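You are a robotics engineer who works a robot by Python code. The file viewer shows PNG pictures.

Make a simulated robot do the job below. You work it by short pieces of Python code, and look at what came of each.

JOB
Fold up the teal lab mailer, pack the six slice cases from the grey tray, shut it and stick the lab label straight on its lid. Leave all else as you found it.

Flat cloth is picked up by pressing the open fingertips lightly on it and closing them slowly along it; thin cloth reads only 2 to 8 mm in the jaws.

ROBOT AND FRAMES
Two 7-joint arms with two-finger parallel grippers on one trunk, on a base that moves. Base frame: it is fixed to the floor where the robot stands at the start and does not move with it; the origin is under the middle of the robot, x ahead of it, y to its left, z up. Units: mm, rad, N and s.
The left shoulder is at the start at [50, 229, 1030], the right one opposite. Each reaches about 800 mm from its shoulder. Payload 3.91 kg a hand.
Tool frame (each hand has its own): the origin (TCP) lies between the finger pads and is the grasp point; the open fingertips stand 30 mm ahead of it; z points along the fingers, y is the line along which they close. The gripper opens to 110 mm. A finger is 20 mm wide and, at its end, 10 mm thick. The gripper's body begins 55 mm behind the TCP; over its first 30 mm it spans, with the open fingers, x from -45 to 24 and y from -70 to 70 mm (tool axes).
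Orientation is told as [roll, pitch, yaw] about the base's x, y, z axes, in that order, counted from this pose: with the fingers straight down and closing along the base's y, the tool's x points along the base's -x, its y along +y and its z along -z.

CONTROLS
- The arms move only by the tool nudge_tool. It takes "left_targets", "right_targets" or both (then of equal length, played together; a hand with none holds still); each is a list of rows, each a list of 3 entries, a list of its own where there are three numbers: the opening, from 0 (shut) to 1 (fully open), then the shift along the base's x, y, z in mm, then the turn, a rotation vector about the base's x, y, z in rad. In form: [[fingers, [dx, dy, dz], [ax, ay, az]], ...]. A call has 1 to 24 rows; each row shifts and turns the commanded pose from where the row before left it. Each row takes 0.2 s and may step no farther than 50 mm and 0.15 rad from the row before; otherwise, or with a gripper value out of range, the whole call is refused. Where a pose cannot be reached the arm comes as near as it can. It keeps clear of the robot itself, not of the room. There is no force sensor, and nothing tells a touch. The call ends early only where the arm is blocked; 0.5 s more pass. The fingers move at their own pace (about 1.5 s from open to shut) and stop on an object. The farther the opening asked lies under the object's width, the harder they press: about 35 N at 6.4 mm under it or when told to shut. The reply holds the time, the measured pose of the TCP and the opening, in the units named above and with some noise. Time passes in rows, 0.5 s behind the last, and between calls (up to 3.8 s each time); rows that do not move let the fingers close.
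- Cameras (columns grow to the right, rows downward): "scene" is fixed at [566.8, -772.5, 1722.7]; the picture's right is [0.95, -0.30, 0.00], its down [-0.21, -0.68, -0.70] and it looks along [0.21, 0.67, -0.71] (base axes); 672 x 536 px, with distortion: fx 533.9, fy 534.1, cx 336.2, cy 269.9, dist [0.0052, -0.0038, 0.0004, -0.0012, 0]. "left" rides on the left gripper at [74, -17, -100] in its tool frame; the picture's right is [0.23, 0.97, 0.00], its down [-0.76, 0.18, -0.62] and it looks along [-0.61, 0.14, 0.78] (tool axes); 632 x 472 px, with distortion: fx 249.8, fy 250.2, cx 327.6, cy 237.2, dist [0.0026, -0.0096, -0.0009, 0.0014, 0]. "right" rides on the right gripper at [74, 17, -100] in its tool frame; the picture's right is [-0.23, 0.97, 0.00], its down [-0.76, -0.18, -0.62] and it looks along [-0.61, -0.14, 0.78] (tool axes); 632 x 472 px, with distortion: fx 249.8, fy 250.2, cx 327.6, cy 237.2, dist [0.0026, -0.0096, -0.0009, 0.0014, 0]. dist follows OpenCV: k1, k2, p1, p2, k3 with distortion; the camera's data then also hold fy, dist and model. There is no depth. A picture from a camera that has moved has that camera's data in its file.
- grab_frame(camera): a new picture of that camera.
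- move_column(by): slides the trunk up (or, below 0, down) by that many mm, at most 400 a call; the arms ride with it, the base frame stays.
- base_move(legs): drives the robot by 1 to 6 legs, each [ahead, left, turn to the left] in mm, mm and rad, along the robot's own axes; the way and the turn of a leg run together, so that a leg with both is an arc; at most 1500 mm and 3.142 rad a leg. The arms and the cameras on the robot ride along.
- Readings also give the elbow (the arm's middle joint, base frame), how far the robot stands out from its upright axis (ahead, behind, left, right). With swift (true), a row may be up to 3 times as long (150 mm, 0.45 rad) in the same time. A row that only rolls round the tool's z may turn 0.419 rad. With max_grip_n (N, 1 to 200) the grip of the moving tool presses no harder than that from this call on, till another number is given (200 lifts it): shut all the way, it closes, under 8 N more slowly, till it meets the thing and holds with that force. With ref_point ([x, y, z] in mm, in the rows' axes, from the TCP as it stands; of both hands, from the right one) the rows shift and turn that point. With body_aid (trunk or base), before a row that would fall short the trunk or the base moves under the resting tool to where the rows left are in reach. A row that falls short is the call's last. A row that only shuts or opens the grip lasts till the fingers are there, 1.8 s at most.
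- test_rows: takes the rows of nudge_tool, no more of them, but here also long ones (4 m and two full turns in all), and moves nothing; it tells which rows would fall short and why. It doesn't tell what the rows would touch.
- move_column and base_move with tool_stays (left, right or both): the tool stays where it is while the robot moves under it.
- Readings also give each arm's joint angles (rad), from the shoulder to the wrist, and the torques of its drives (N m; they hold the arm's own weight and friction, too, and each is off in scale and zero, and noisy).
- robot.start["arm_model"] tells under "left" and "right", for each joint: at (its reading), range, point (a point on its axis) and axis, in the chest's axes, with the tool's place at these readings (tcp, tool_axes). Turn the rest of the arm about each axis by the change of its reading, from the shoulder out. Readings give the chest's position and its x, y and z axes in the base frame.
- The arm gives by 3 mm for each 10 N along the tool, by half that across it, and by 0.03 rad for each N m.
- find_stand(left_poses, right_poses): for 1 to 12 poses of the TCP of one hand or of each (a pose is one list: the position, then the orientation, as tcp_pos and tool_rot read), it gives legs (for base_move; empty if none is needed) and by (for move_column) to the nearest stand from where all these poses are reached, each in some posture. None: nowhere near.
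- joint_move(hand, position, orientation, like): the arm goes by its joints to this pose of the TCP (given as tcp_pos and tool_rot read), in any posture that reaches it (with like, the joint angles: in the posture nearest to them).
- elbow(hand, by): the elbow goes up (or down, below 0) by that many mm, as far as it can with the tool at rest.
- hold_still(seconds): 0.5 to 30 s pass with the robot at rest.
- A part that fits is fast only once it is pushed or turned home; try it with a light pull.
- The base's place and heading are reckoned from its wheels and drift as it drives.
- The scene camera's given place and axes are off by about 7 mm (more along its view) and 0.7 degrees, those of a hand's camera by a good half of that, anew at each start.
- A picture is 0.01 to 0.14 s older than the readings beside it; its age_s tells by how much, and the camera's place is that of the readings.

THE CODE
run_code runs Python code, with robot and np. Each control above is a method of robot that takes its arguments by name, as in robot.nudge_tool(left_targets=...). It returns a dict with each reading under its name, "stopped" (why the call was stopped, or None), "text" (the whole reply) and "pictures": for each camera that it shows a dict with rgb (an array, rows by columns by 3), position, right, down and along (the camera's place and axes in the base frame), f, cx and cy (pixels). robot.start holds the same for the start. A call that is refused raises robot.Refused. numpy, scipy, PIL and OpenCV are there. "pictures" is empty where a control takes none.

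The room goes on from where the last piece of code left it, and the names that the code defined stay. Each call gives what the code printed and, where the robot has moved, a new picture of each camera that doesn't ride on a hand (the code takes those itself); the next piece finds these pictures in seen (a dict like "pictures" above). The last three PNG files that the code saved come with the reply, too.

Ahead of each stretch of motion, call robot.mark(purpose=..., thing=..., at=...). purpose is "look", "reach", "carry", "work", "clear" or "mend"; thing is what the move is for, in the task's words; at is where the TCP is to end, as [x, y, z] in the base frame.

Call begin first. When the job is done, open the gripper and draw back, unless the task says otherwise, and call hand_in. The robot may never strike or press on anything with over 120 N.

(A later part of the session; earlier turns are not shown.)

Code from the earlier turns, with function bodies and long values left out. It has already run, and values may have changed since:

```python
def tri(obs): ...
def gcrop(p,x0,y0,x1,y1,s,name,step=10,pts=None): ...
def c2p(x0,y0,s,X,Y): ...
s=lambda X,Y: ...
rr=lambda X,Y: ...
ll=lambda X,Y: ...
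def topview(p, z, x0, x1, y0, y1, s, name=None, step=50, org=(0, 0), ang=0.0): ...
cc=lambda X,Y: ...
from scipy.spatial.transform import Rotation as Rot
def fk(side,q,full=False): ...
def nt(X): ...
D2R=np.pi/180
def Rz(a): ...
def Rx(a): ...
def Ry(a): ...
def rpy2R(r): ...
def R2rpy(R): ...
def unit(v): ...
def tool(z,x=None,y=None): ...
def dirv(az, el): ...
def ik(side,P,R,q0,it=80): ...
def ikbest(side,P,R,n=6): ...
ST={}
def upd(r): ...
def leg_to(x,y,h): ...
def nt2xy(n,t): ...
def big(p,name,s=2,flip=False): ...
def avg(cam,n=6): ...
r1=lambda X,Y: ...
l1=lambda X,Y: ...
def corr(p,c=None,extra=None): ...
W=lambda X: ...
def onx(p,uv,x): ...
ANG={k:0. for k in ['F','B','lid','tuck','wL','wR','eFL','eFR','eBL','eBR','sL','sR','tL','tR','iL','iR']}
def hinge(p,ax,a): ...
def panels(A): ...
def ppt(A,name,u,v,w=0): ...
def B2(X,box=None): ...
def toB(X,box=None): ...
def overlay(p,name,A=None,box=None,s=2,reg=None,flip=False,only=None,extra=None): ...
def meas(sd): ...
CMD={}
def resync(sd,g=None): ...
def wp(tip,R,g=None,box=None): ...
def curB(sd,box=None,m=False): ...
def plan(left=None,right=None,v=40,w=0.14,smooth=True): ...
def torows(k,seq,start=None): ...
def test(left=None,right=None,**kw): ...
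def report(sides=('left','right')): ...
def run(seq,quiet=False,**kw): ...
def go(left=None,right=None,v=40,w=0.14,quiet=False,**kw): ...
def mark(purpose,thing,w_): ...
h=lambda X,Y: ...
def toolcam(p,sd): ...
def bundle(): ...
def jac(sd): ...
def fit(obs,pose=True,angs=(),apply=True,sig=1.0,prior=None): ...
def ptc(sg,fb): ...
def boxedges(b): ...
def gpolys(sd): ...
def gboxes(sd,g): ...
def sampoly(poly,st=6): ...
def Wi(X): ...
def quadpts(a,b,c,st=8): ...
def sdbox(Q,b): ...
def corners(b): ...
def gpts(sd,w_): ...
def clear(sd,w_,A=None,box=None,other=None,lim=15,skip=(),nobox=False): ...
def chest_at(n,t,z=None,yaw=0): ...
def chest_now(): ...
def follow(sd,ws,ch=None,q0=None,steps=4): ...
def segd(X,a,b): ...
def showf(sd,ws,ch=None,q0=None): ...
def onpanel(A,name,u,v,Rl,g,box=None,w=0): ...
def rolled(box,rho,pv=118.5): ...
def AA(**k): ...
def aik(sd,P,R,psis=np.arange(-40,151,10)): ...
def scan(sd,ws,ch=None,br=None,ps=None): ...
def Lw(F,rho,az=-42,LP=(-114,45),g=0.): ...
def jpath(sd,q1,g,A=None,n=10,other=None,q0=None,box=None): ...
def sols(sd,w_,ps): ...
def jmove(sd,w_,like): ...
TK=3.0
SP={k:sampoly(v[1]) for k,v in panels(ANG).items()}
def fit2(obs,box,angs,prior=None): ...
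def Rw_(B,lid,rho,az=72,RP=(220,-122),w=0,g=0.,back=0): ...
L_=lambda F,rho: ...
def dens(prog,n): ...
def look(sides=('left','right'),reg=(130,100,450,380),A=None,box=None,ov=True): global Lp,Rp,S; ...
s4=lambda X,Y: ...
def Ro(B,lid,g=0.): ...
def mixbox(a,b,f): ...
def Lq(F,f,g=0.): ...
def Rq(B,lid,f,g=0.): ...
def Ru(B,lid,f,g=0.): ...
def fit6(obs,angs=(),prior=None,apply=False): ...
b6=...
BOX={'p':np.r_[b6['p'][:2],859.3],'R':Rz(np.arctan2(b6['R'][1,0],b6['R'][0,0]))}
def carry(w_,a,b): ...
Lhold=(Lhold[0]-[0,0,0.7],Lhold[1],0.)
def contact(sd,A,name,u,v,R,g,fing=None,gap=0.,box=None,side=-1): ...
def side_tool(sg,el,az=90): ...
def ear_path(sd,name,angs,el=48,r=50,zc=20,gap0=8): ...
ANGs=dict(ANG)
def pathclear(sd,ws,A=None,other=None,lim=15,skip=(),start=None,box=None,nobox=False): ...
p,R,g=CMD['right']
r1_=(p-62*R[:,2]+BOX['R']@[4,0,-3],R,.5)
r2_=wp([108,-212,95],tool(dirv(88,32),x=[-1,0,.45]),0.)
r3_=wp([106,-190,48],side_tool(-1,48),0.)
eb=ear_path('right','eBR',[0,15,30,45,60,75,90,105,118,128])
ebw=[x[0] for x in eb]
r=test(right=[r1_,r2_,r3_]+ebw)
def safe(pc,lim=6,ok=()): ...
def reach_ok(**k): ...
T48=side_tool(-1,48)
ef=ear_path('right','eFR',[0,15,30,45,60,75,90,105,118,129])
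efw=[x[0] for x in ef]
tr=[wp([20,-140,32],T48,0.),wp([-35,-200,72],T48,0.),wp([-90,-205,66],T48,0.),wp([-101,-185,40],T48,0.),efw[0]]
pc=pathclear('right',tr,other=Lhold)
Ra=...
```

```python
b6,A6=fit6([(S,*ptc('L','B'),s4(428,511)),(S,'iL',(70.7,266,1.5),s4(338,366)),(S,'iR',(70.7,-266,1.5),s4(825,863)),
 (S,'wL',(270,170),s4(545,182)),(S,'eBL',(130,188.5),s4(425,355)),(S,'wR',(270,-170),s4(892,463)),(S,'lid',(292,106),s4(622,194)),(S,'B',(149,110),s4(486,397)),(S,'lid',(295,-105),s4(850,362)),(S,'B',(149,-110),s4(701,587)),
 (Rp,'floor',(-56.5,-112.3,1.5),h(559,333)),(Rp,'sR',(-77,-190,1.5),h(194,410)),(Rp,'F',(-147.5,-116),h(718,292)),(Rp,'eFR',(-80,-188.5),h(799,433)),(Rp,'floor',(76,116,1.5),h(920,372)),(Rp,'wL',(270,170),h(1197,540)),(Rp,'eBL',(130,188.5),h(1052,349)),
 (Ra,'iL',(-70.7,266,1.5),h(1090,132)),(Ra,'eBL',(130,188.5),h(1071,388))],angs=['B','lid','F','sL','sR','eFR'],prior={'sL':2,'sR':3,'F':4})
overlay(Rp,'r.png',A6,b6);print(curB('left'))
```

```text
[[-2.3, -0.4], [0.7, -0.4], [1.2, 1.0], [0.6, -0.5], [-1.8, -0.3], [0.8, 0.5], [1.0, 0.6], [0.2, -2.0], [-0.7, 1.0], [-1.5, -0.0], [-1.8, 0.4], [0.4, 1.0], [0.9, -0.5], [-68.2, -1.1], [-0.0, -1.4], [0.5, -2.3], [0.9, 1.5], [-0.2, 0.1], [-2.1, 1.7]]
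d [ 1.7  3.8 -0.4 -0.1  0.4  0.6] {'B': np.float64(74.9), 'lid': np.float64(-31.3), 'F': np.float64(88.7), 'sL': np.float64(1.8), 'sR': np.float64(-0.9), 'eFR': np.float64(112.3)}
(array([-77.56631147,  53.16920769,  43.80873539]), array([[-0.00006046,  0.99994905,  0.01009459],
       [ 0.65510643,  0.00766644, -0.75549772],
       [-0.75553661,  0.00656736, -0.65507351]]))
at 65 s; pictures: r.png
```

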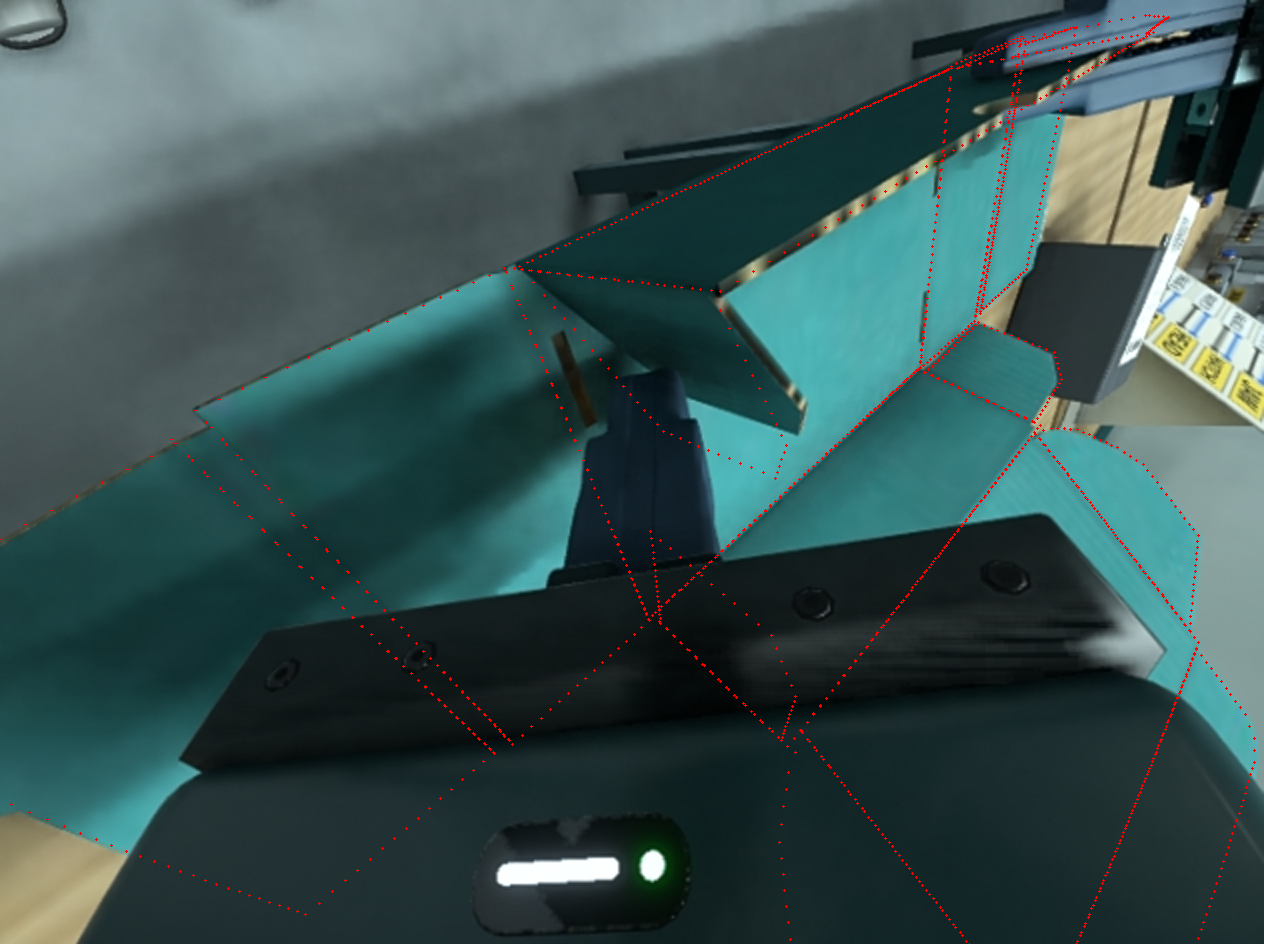

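```python
BOX={'p':np.r_[(BOX['p']+BOX['R']@[1.5,2.5,0])[:2],859.3],'R':BOX['R']@Rz(.4*D2R)}
ANG.update(B=75,lid=-31,F=88.7,eFR=90,eBR=90,sL=1,sR=0)
def side_keys(sd):
    sg=1 if sd=='left' else -1;S_='L' if sg>0 else 'R';fi='-' if sg>0 else '+';K_=[]
    for s_,t_,i_,r_,el,G in [(8,14,12,50,38,0),(25,19,17,50,40,0),(45,19,17,50,42,20),(62,19,17,50,45,40),(78,19,17,48,48,58),(90,19,17,46,52,58),(90,32,28,44,58,58),(90,45,35,42,64,58),(90,62,38,42,70,54),(90,78,40,46,78,48),(90,88,47,54,86,44),(90,90,52,60,90,40)]:
        A=AA(**{'s'+S_:s_,'t'+S_:t_,'i'+S_:i_})
        K_.append((contact(sd,A,'i'+S_,0,sg*(196.5+r_),side_tool(sg,el),G/110,fing=fi),A))
    return K_
def corners_wz(sd,w_):
    sg=1 if sd=='left' else -1;o=[]
    for y in ([-1,1] if sg>0 else [1,-1]):
        X=toB(w_[0]+w_[1]@np.array([0,y*55*w_[2],30]));o.append((round(sg*X[1],1),round(X[2],1)))
    return o
KR=side_keys('right')
for w_,A in KR: print(A['sR'],A['tR']+A['iR'],[tuple(map(float,c)) for c in corners_wz('right',w_)],clear('right',w_,A,other=tuple(CMD['left']),lim=12))
```

```text
8 26 [(244.3, 31.3), (244.3, 31.3)] {'iR': (2, 'f+')}
25 36 [(220.0, 73.6), (220.0, 73.6)] {'iR': (2, 'f+')}
45 36 [(187.5, 102.9), (200.9, 88.0)] {'iR': (2, 'f+')}
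62 36 [(154.0, 117.6), (182.3, 89.3)] {'iR': (2, 'f+')}
78 36 [(118.6, 119.2), (161.7, 80.4)] {'iR': (2, 'f+')}
90 36 [(95.2, 114.7), (140.9, 79.0)] {'iR': (2, 'f+')}
90 60 [(82.0, 99.3), (131.2, 68.6)] {'iR': (2, 'f+')}
90 80 [(77.5, 85.5), (129.7, 60.1)] {'sR': (11, 'f-'), 'iR': (2, 'f+')}
90 100 [(75.4, 70.8), (126.2, 52.3)] {'eFR': (10, 'f-'), 'eBR': (11, 'f-'), 'sR': (8, 'f-'), 'iR': (2, 'f+')}
90 118 [(74.2, 55.8), (121.2, 45.8)] {'eFR': (5, 'f-'), 'eBR': (6, 'f-'), 'sR': (3, 'f-'), 'tR': (8, 'f-'), 'iR': (2, 'f+')}
90 135 [(75.8, 37.7), (119.7, 34.6)] {'eFR': (4, 'f-'), 'eBR': (4, 'f-'), 'sR': (1, 'f-'), 'tR': (4, 'F-'), 'iR': (2, 'f+')}
90 142 [(76.7, 28.3), (116.7, 28.3)] {'eFR': (1, 'F-'), 'eBR': (1, 'f-'), 'sR': (-2, 'f-'), 'tR': (-2, 'F-'), 'iR': (2, 'f+')}
at 65 s; pictures: none, as the robot has not moved
```

```python
def side_keys(sd):
    sg=1 if sd=='left' else -1;S_='L' if sg>0 else 'R';fi='-' if sg>0 else '+';K_=[]
    for s_,t_,i_,r_,el,G in [(12,16,14,48,38,0),(27,19,17,50,40,0),(45,19,17,50,42,20),(62,19,17,50,45,40),(78,19,17,48,48,58),(90,19,17,46,52,58),(90,32,28,44,58,58),(90,45,35,42,64,53),(90,62,38,42,70,49),(90,78,40,46,78,49),(90,88,47,54,86,45),(90,90,52,60,90,45)]:
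        A=AA(**{'s'+S_:s_,'t'+S_:t_,'i'+S_:i_})
        K_.append((contact(sd,A,'i'+S_,0,sg*(196.5+r_),side_tool(sg,el),G/110,fing=fi),A))
    return K_
KR=side_keys('right')
T38=side_tool(-1,38)
BRo=rolled(BOX,5.5,225);Lh=tuple(CMD['left']);Lr=carry(Lh,BOX,BRo)
tr=[wp([-26,-150,34],side_tool(-1,46),0.),wp([-5,-255,58],side_tool(-1,42),0.),wp([0,-288,40],T38,0.),wp([0,-285,14],T38,0.)]
under=wp([0,-252,14],T38,0.)
pc=pathclear('right',tr,other=Lh);print(pc,clear('right',under,box=BRo))
if safe(pc,ok=['eFR']) and reach_ok(right=tr+[under]+[k[0] for k in KR],left=[None,None,None,Lr]):
    mark('reach','right side wall of the mailer',under)
    go(right=tr+[None],left=[None,None,None,None,Lr],v=[30,40,25,15,8],w=.04*3)
    look(('right',),box=BRo)
```

```text
{'eFR': (-5, 'f+', '0/17'), 'table': (5, 'f-', '16/17')} {'iR': (5, 'F+'), 'table': (5, 'f-')}
UNSAFE {'table': (5, 'f-', '16/17')}
at 65 s; pictures: none, as the robot has not moved
```

```python
tr[-1]=wp([0,-285,15],T38,0.);under=wp([0,-253,15],T38,0.)
if reach_ok(right=tr+[under]+[k[0] for k in KR],left=[None,None,None,Lr]):
    mark('reach','right side wall of the mailer',under)
    go(right=tr+[None],left=[None,None,None,None,Lr],v=[30,40,25,15,7],w=.12)
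    look(('right',),box=BRo)
```

```text
every row is in reach
left tipB [-79.6  55.8  59.3] errB [-0.9 -0.5 -0.9] rerr [ 0.005 -0.003 -0.004] open 2.6 q [ 0.62  1.18 -1.14  2.09  1.92 -0.72 -1.18] elb [-278.  451.  268.]
right tipB [  -2.  -287.4   15.4] errB [-1.9 -2.3  0.4] rerr [-0.003  0.003  0.002] open 0.0 q [ 0.23  0.83 -0.33  1.58 -1.39  1.39 -3.01] elb [-294. -510.  169.]
at 68 s; pictures: scene, r.png, s.png
```

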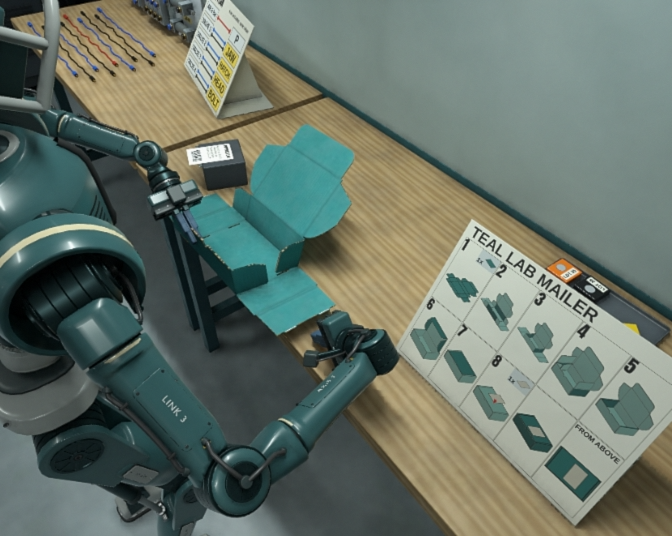

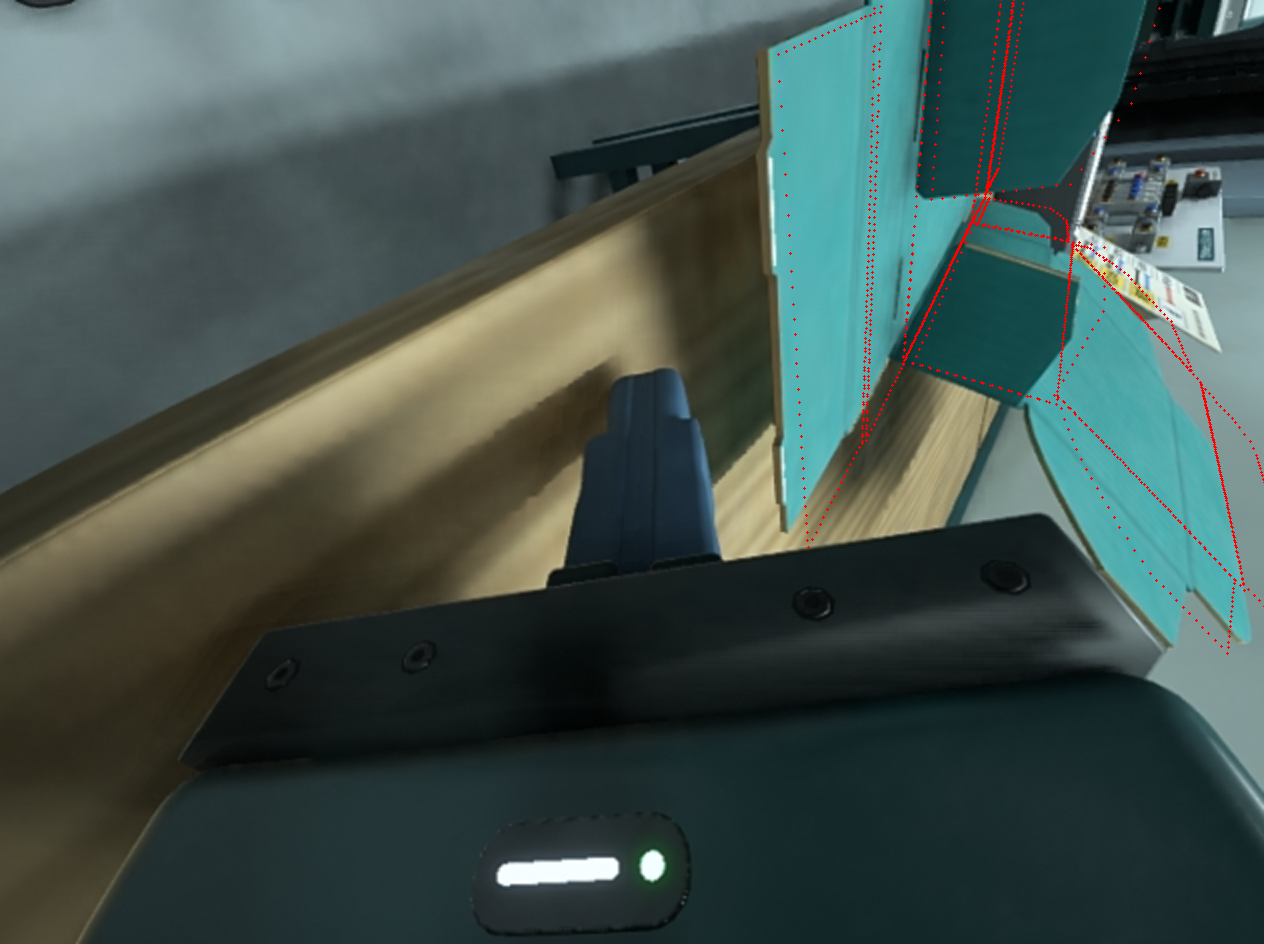

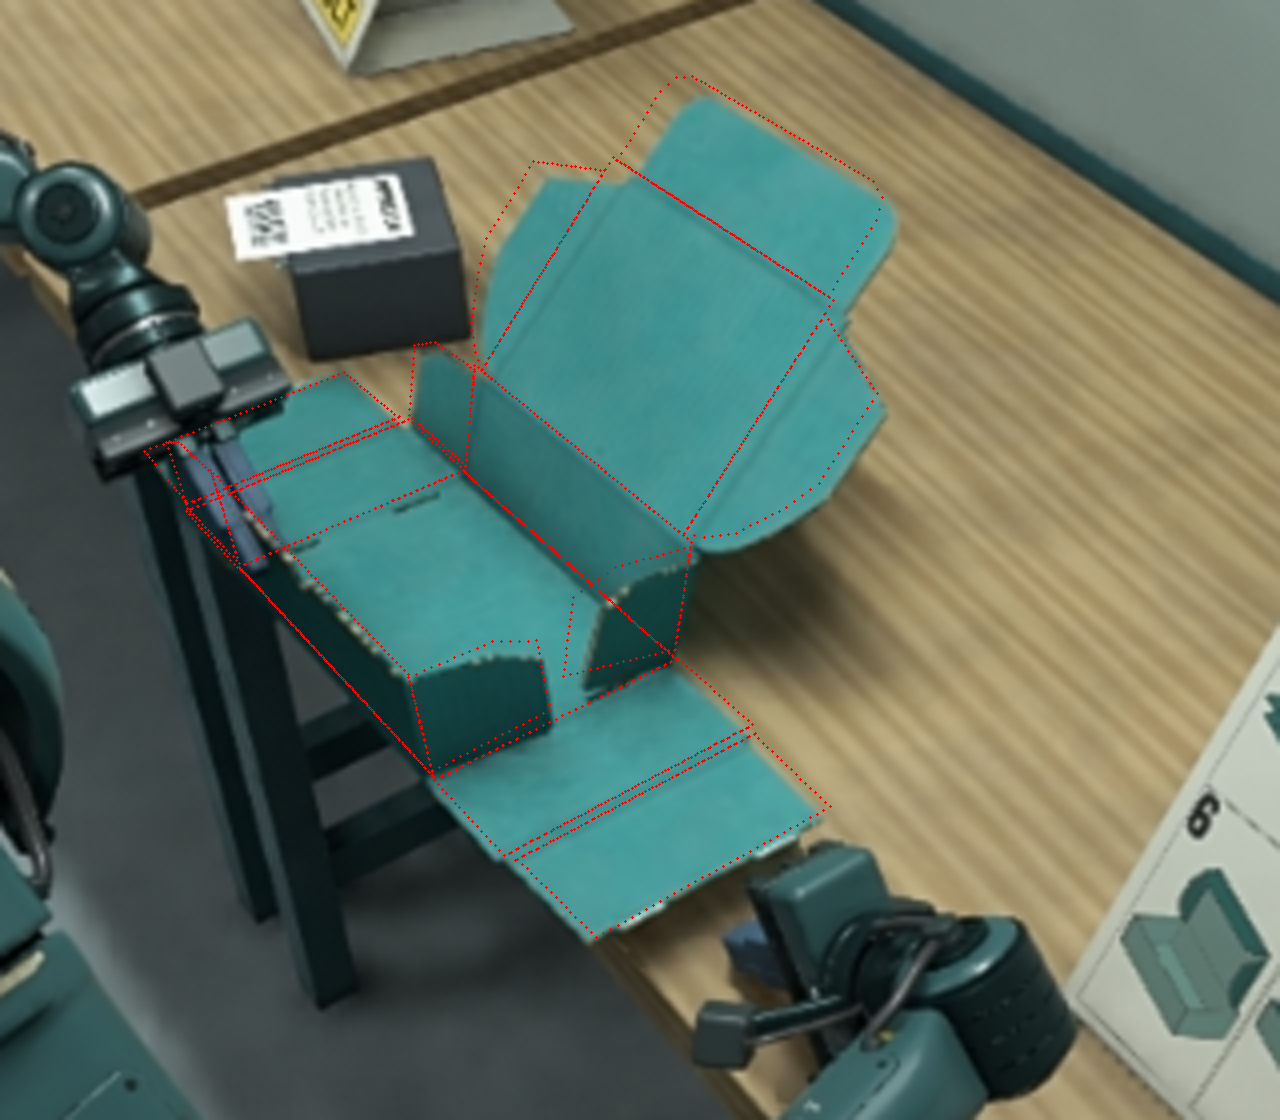

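```python
Bs=BOX;BOX=BRo
b6,A6=fit6([(S,*ptc('L','B'),s4(416,502)),(S,'iL',(70.7,266,1.5),s4(343,372)),(S,'iR',(70.7,-266,1.5),s4(823,818)),(S,'iR',(-70.7,-266,1.5),s4(590,942)),
 (S,'wL',(270,170),s4(544,179)),(S,'wR',(270,-170),s4(887,411)),(S,'B',(149,-110),s4(700,546)),(S,'F',(-147.5,-116),s4(409,678)),(S,'eFR',(-80,-188.5,-1.5),s4(552,728)),(S,'eFR',(-129,-188.5),s4(543,661)),(S,'eBR',(81,-188.5,-1.5),s4(586,690)),(S,'eBR',(130,-188.5),s4(603,609)),
 (Rp,'iR',(-70.7,-266,1.5),h(769,49)),(Rp,'iR',(70.7,-266,1.5),h(788,529)),(Rp,'eFR',(-80,-188.5,-1.5),h(919,195)),(Rp,'eFR',(-129,-188.5,-1.5),h(1062,183)),(Rp,'eBR',(81,-188.5,-1.5),h(964,245)),(Rp,'eBR',(130,-188.5,-1.5),h(1078,281)),(Rp,'wR',(270,-170),h(1173,645))],
 angs=['B','lid','F','sL','sR','eFR','eBR'],prior={'sL':4,'sR':4,'F':4})
BOX=Bs
overlay(Rp,'r.png',A6,b6);
```

```text
[[-0.5, 0.3], [-0.7, 0.2], [-0.1, -0.5], [-0.1, -1.1], [0.4, -0.8], [-0.0, -0.4], [-1.8, 0.3], [-1.9, -0.2], [1.3, -0.0], [-0.2, -0.9], [-0.5, 0.1], [-0.3, -0.1], [0.0, -0.2], [-0.6, 0.4], [-0.3, 2.7], [-0.2, -0.3], [-2.3, -0.9], [1.8, 1.4], [-0.1, 0.2]]
d [-1.5  4.3 -6.4  0.2  2.4  0. ] {'B': np.float64(70.7), 'lid': np.float64(-26.0), 'F': np.float64(85.6), 'sL': np.float64(3.0), 'sR': np.float64(-0.3), 'eFR': np.float64(78.2), 'eBR': np.float64(76.6)}
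at 68 s; pictures: r.png
```

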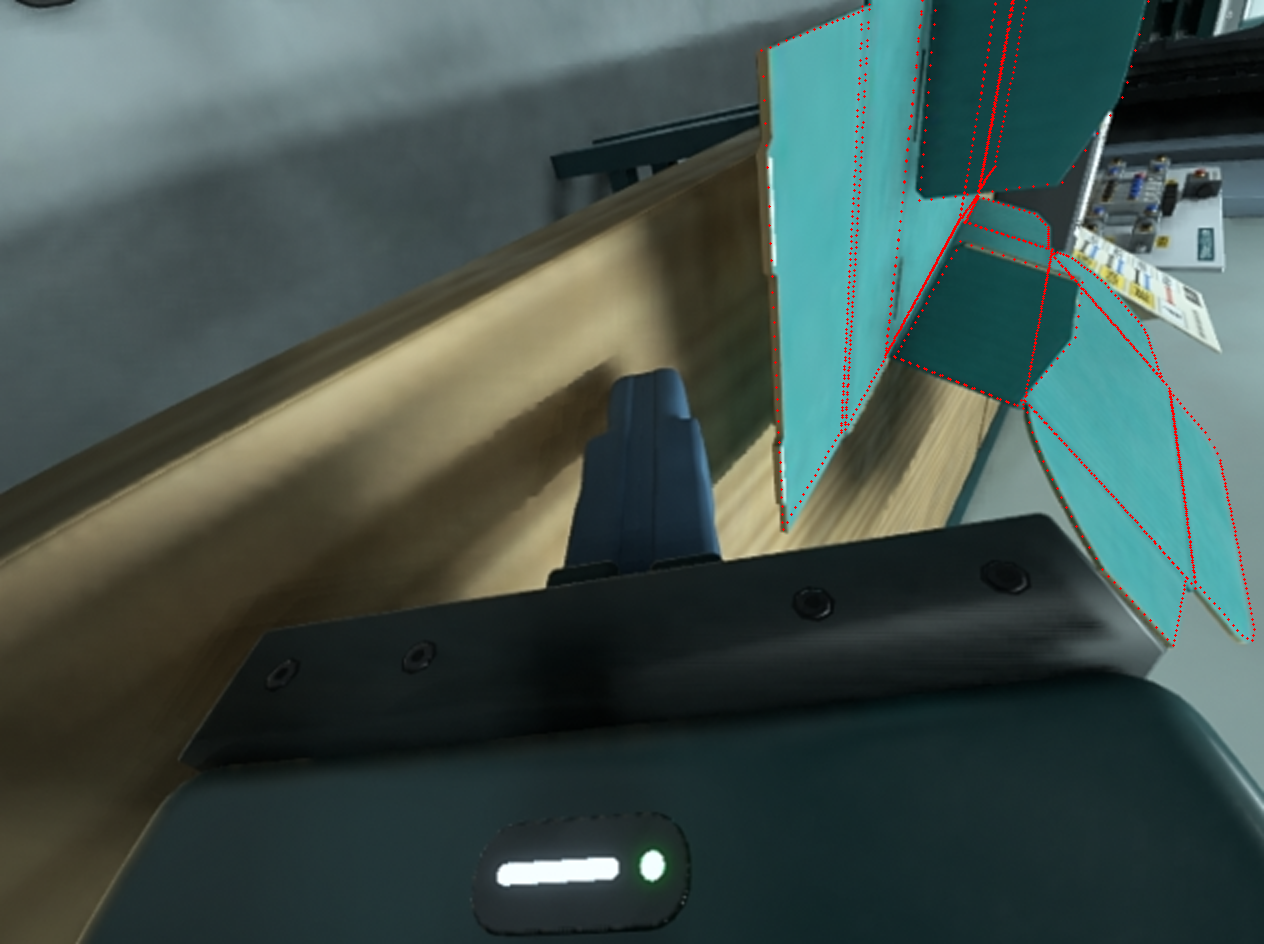

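```python
def turnF(w_,d,box=None,name='F'):
    box=box or BOX;c=B2([-76,0,TK/2],box);R=Rot.from_rotvec(box['R'][:,1]*d*D2R).as_matrix();return (c+R@(w_[0]-c),R@w_[1],w_[2])
L82=turnF(Lh,-6.7);L87=turnF(Lh,-1.7)
ANG.update(eFR=90,eBR=90,F=87)
KR=side_keys('right');kw=[k[0] for k in KR]
mark('work','right side wall of the mailer',kw[5])
go(right=[under,wp([0,-246,40],T38,0.)]+kw[1:6],left=[None,carry(turnF(Lh,-3),BOX,rolled(BOX,2,225)),L82,L82,L82,L82,turnF(Lh,-4)],v=[18,14,18,18,18,15,12])
ANG.update(KR[5][1]);look()
```

```text
left tipB [-82.3  52.4  43.6] errB [-0.8  1.2 -0. ] rerr [-0.002 -0.002  0.005] open 2.6 q [ 0.64  1.17 -1.19  2.14  1.67 -0.67 -1.02] elb [-272.  449.  266.]
right tipB [   0.8 -119.7   96.5] errB [ 0.7 -1.6 -0.3] rerr [-0.002 -0.001 -0.004] open 56.9 q [ 0.6   0.6  -0.66  1.94 -1.83  1.46 -2.24] elb [-205. -453.  165.]
at 71 s; pictures: scene, l.png, r.png, s.png
```

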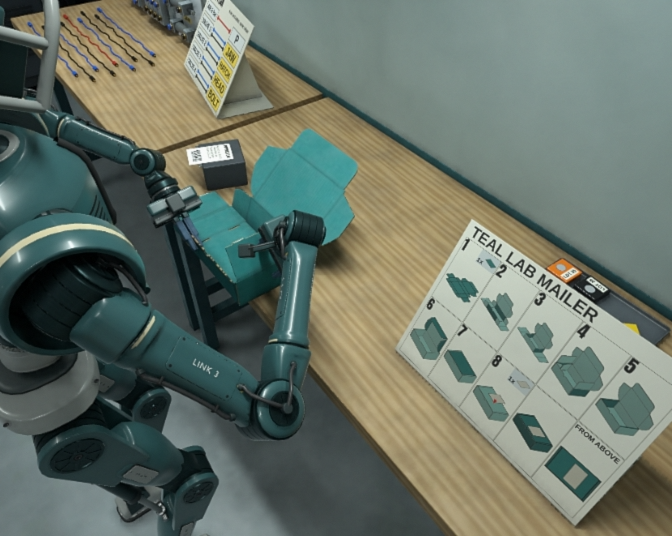

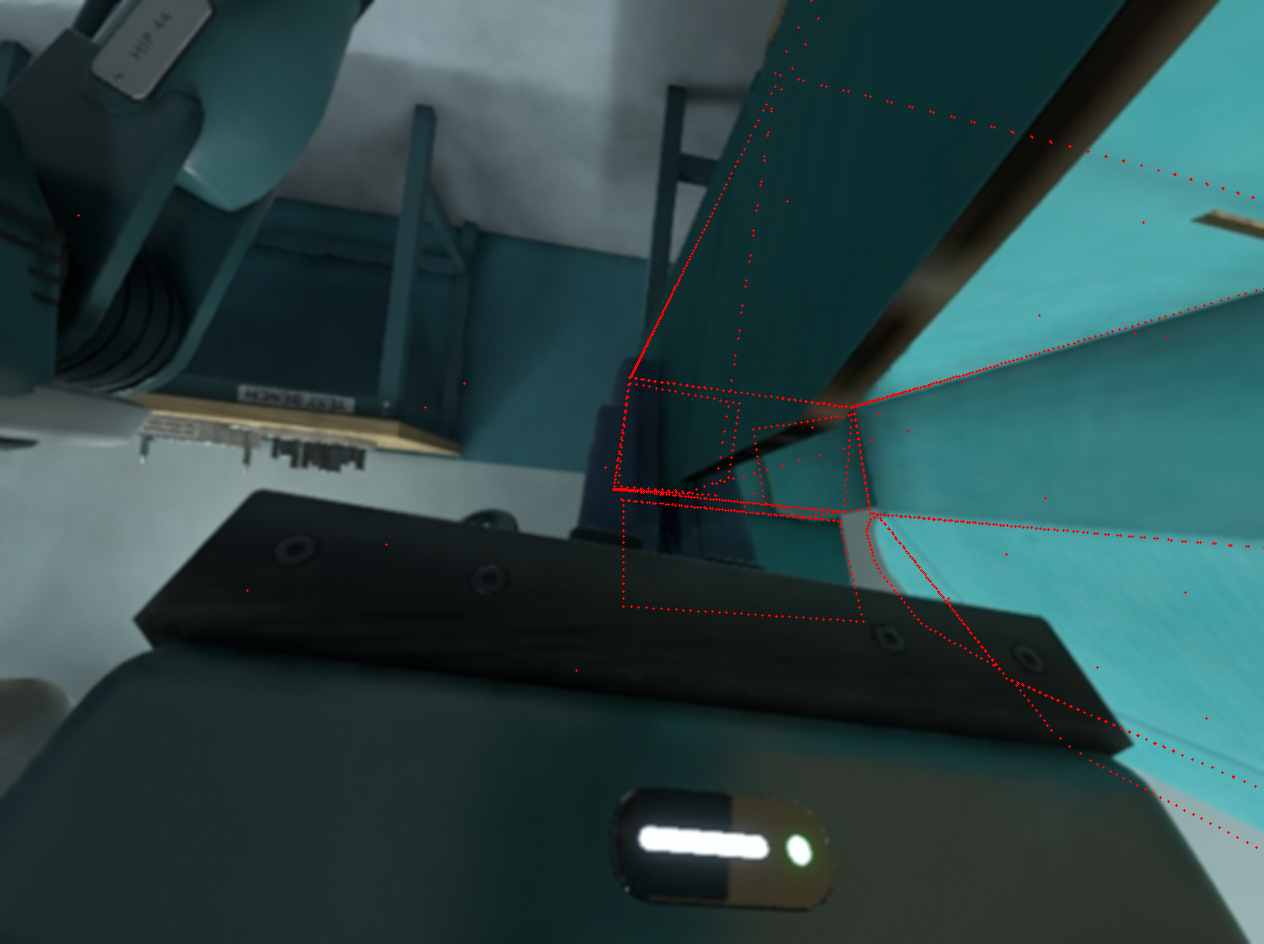

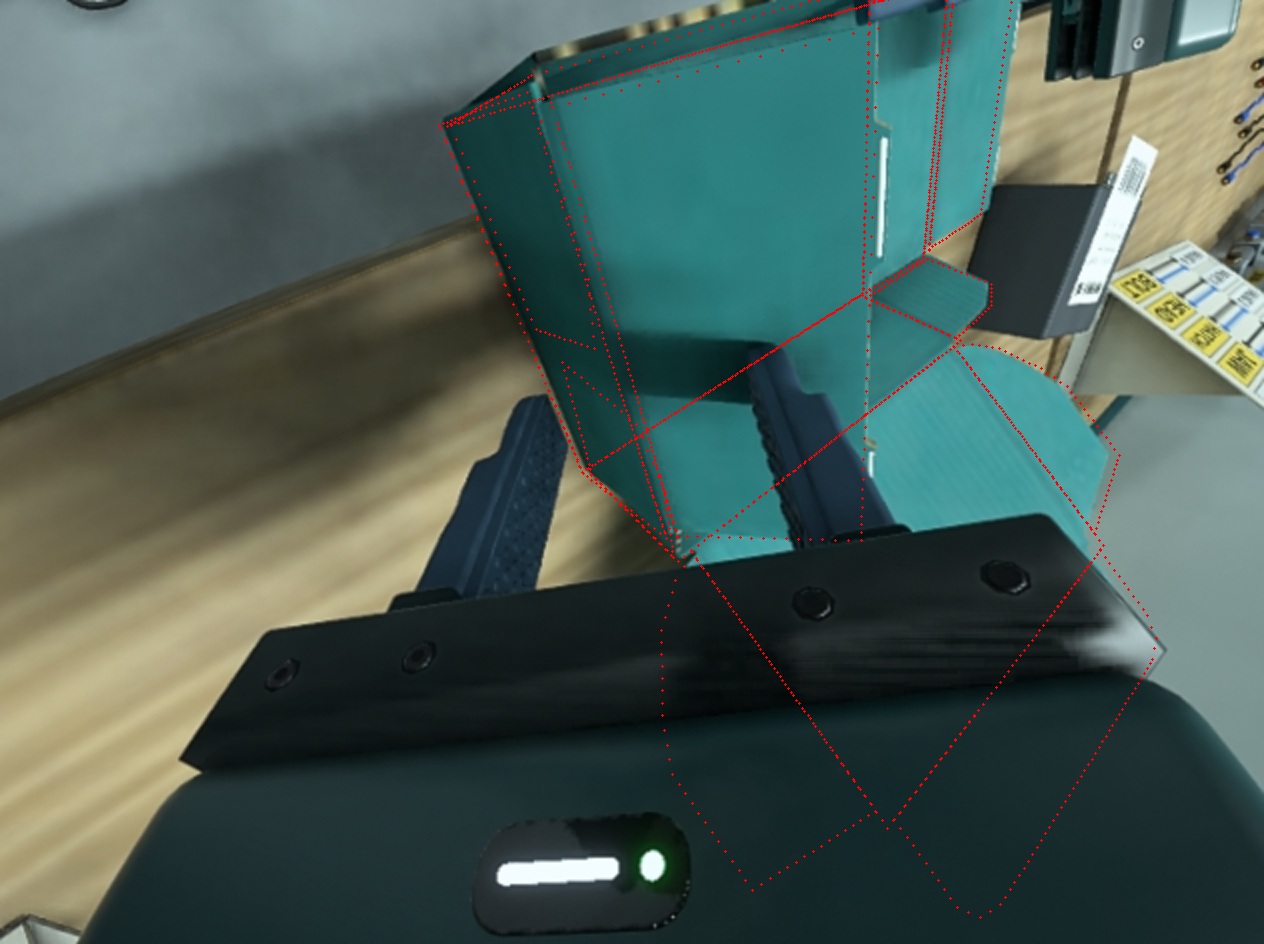

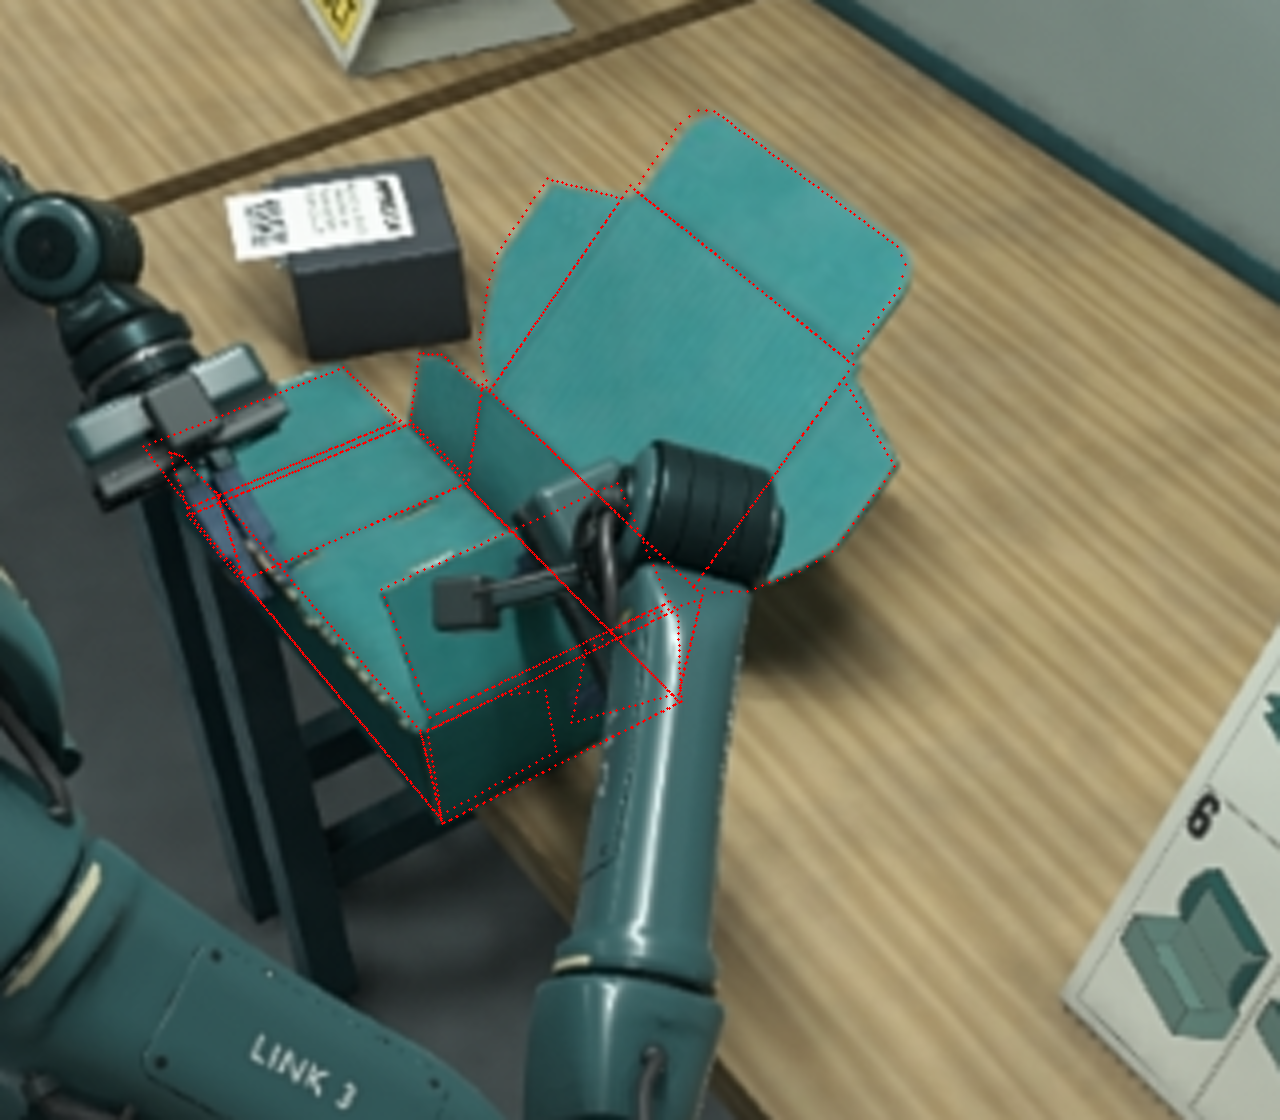

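```python
mark('work','right roll-over panel of the mailer',kw[9])
go(right=kw[6:10],left=[turnF(Lh,-1.0)],v=8,w=.06)
ANG.update(KR[9][1]);ANG['F']=87.5;look()
```

```text
STOPPED None t: 73.3
left_tcp_pos: [543.1, 181.6, 921.6]
left_tool_rot: [0.047, -0.859, -1.252]
left_opening: 2.8
left_joint angles: [0.649, 1.141, -1.187, 2.1, 1.724, -0.716, -1.021]
left_joint torques: [8.15, 3.22, 2.38, 3.69, 0.61, -0.1, 0.03]
left_elbow: [242.8, 465.9, 1118.9]
right_tcp_pos: [680.8, 35.6, 962.5]
right_tool_rot: [0.251, -0.013, 0.357]
right_opening: 48.5
right_joint angles: [0.806, 0.415, -0.925, 1.869, -2.089, 1.742, -2.032]
right_joint torques: [-4.0, -0.54, -7.0, -3.87, -1.35, -0.55, 0.15]
right_elbow: [644.8, -283.7, 1040.3]
left joints allow a turn about the tool's z of: [1.92, -4.014]
right joints allow a turn about the tool's z of: [5.236, -1.047]
trunk travel left (down, up): [-452.0, 51.0]
robot x, y, heading: [277.2, -54.4, 0.349]
stands out: [455.0, 295.0, 570.0, 409.0]
chest position: [274.3, -58.5, 1231.7]
chest axes: [[0.9407, 0.3391, 0.0037], [-0.3391, 0.9407, 0.0013], [-0.0031, -0.0025, 1.0]]
left tipB [-80.3  51.1  42.7] errB [-1.1 -0.1 -1.1] rerr [-0.003 -0.007  0.005] open 2.8 q [ 0.65  1.14 -1.19  2.1   1.72 -0.72 -1.02] elb [-266.  444.  260.]
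right tipB [  -1.1 -102.9   74.1] errB [-1.4 -6.  23.2] rerr [ 0.042 -0.013  0.009] open 48.5 q [ 0.81  0.42 -0.92  1.87 -2.09  1.74 -2.03] elb [-144. -398.  181.]
Traceback (most recent call last):
  File "code58", line 3, in <module>
    go(right=kw[6:10],left=[turnF(Lh,-1.0)],v=8,w=.06)
    ~~^^^^^^^^^^^^^^^^^^^^^^^^^^^^^^^^^^^^^^^^^^^^^^^^
  File "code15", line 57, in go
    def go(left=None,right=None,v=40,w=0.14,quiet=False,**kw): return run(plan(left,right,v,w),quiet,**kw)
                                                                      ~~~^^^^^^^^^^^^^^^^^^^^^^^^^^^^^^^^^
  File "code15", line 54, in run
    print('STOPPED',r['stopped'],r['text']);report(seq.keys());raise RuntimeError('stopped')
                                                               ^^^^^^^^^^^^^^^^^^^^^^^^^^^^^
RuntimeError: stopped
at 73 s; pictures: scene
```

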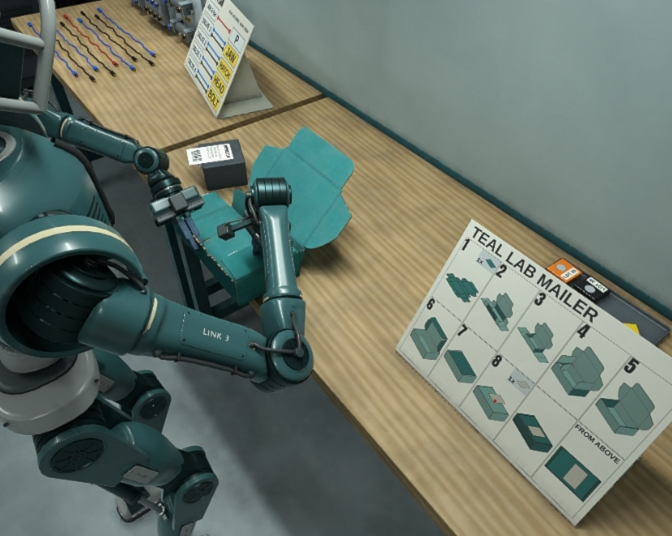

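```python
ANG.update(tR=55,iR=35,F=87.5);look(ov=False);overlay(Rp,'a.png');print(corners_wz('right',(*meas('right'),48.5/110)))
gcrop(Rp,200,0,500,300,4,'r.png');gcrop(Lp,320,190,480,310,7,'l.png');gcrop(S,210,190,330,320,8,'s.png')
import os;os.remove('a.png')
```

```text
[(np.float64(79.5), np.float64(80.2)), (np.float64(126.4), np.float64(68.1))]
at 74 s; pictures: r.png, l.png, s.png
```

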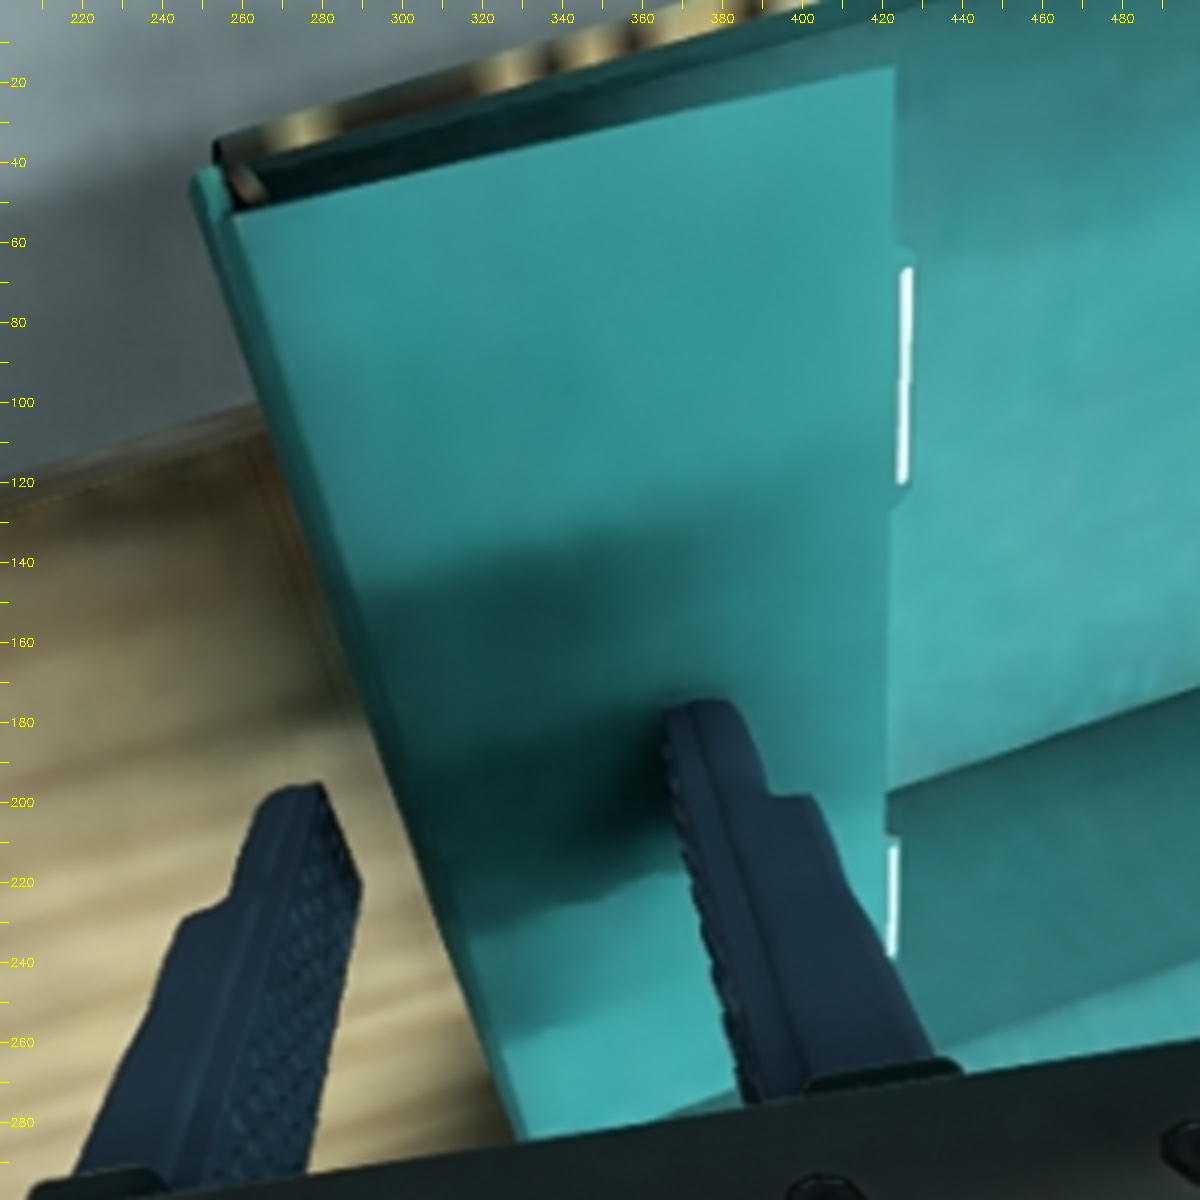

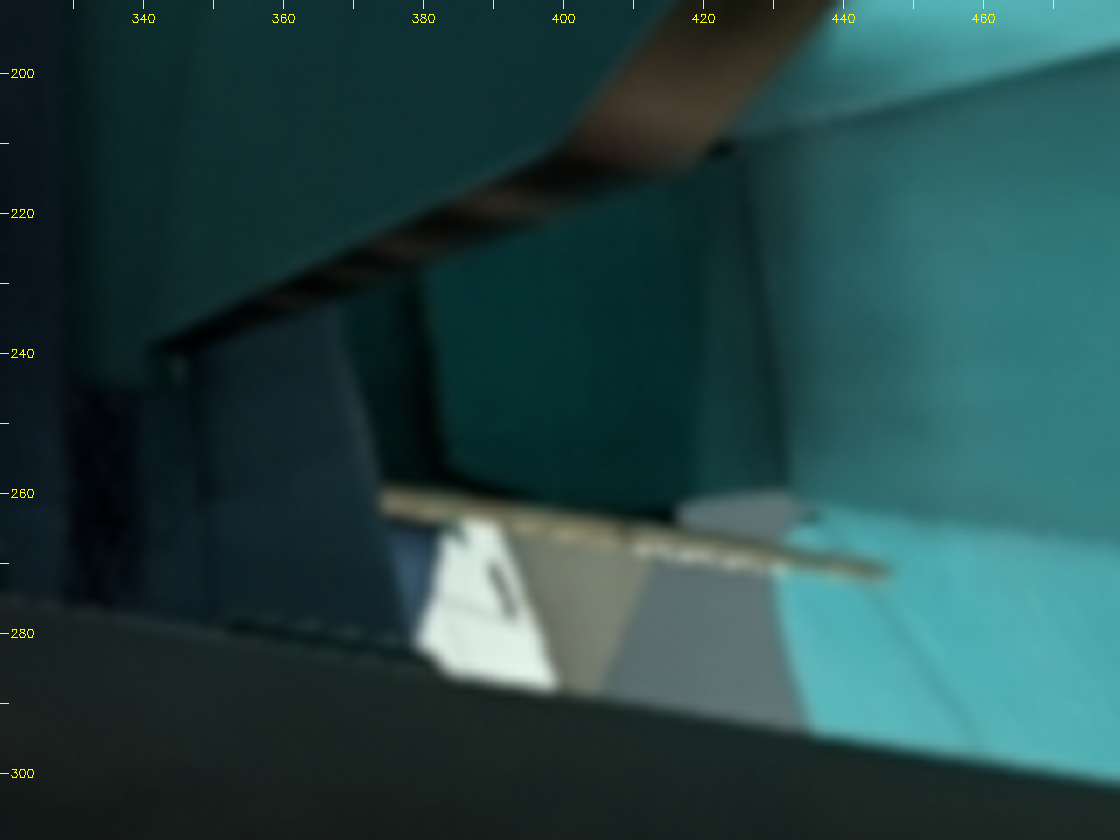

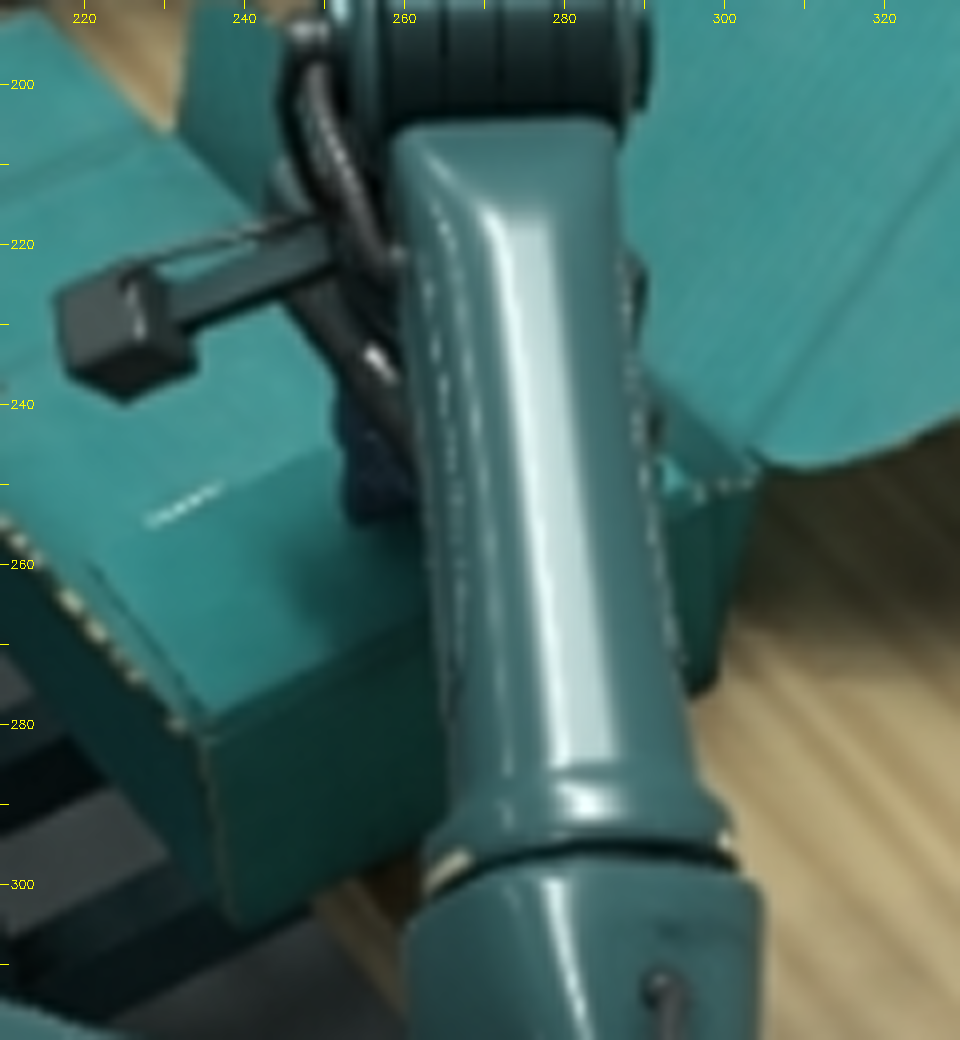

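```python
pm,Rm=meas('right');wr=(pm+[0,0,-5.],CMD['right'][1],CMD['right'][2])
mark('mend','right roll-over panel of the mailer',wr)
go(right=[wr],v=10);print(corners_wz('right',(*meas('right'),48.5/110)),ST['right_joint torques'])
look(ov=False)
b6,A6=fit6([(S,*ptc('L','B'),s4(428,511)),(S,'iL',(70.7,266,1.5),s4(338,366))][:0]+[(S,'F',(-147.5,-116),c2p(210,190,8,195,738)),(S,'B',(149,-110),c2p(210,190,8,760,462))],angs=['B'])
gcrop(S,150,110,370,320,5,'s.png')
```

```text
right tipB [  -0.1 -105.    74.8] errB [ 1.1 -1.4  5.8] rerr [ 0.018 -0.007 -0.001] open 49.4 q [ 0.83  0.42 -0.95  1.88 -2.08  1.75 -2.  ] elb [-141. -397.  185.]
[(np.float64(81.4), np.float64(80.2)), (np.float64(128.6), np.float64(69.3))] [5.93, 1.29, 1.28, 0.61, -0.03, 0.74, 0.07]
[[0.0, -0.0], [-0.0, 0.0]]
d [ 0.6 -0.4  0.  -0.1  0.2 -1.1] {'B': np.float64(72.8)}
at 75 s; pictures: scene, l.png, r.png, s.png
```

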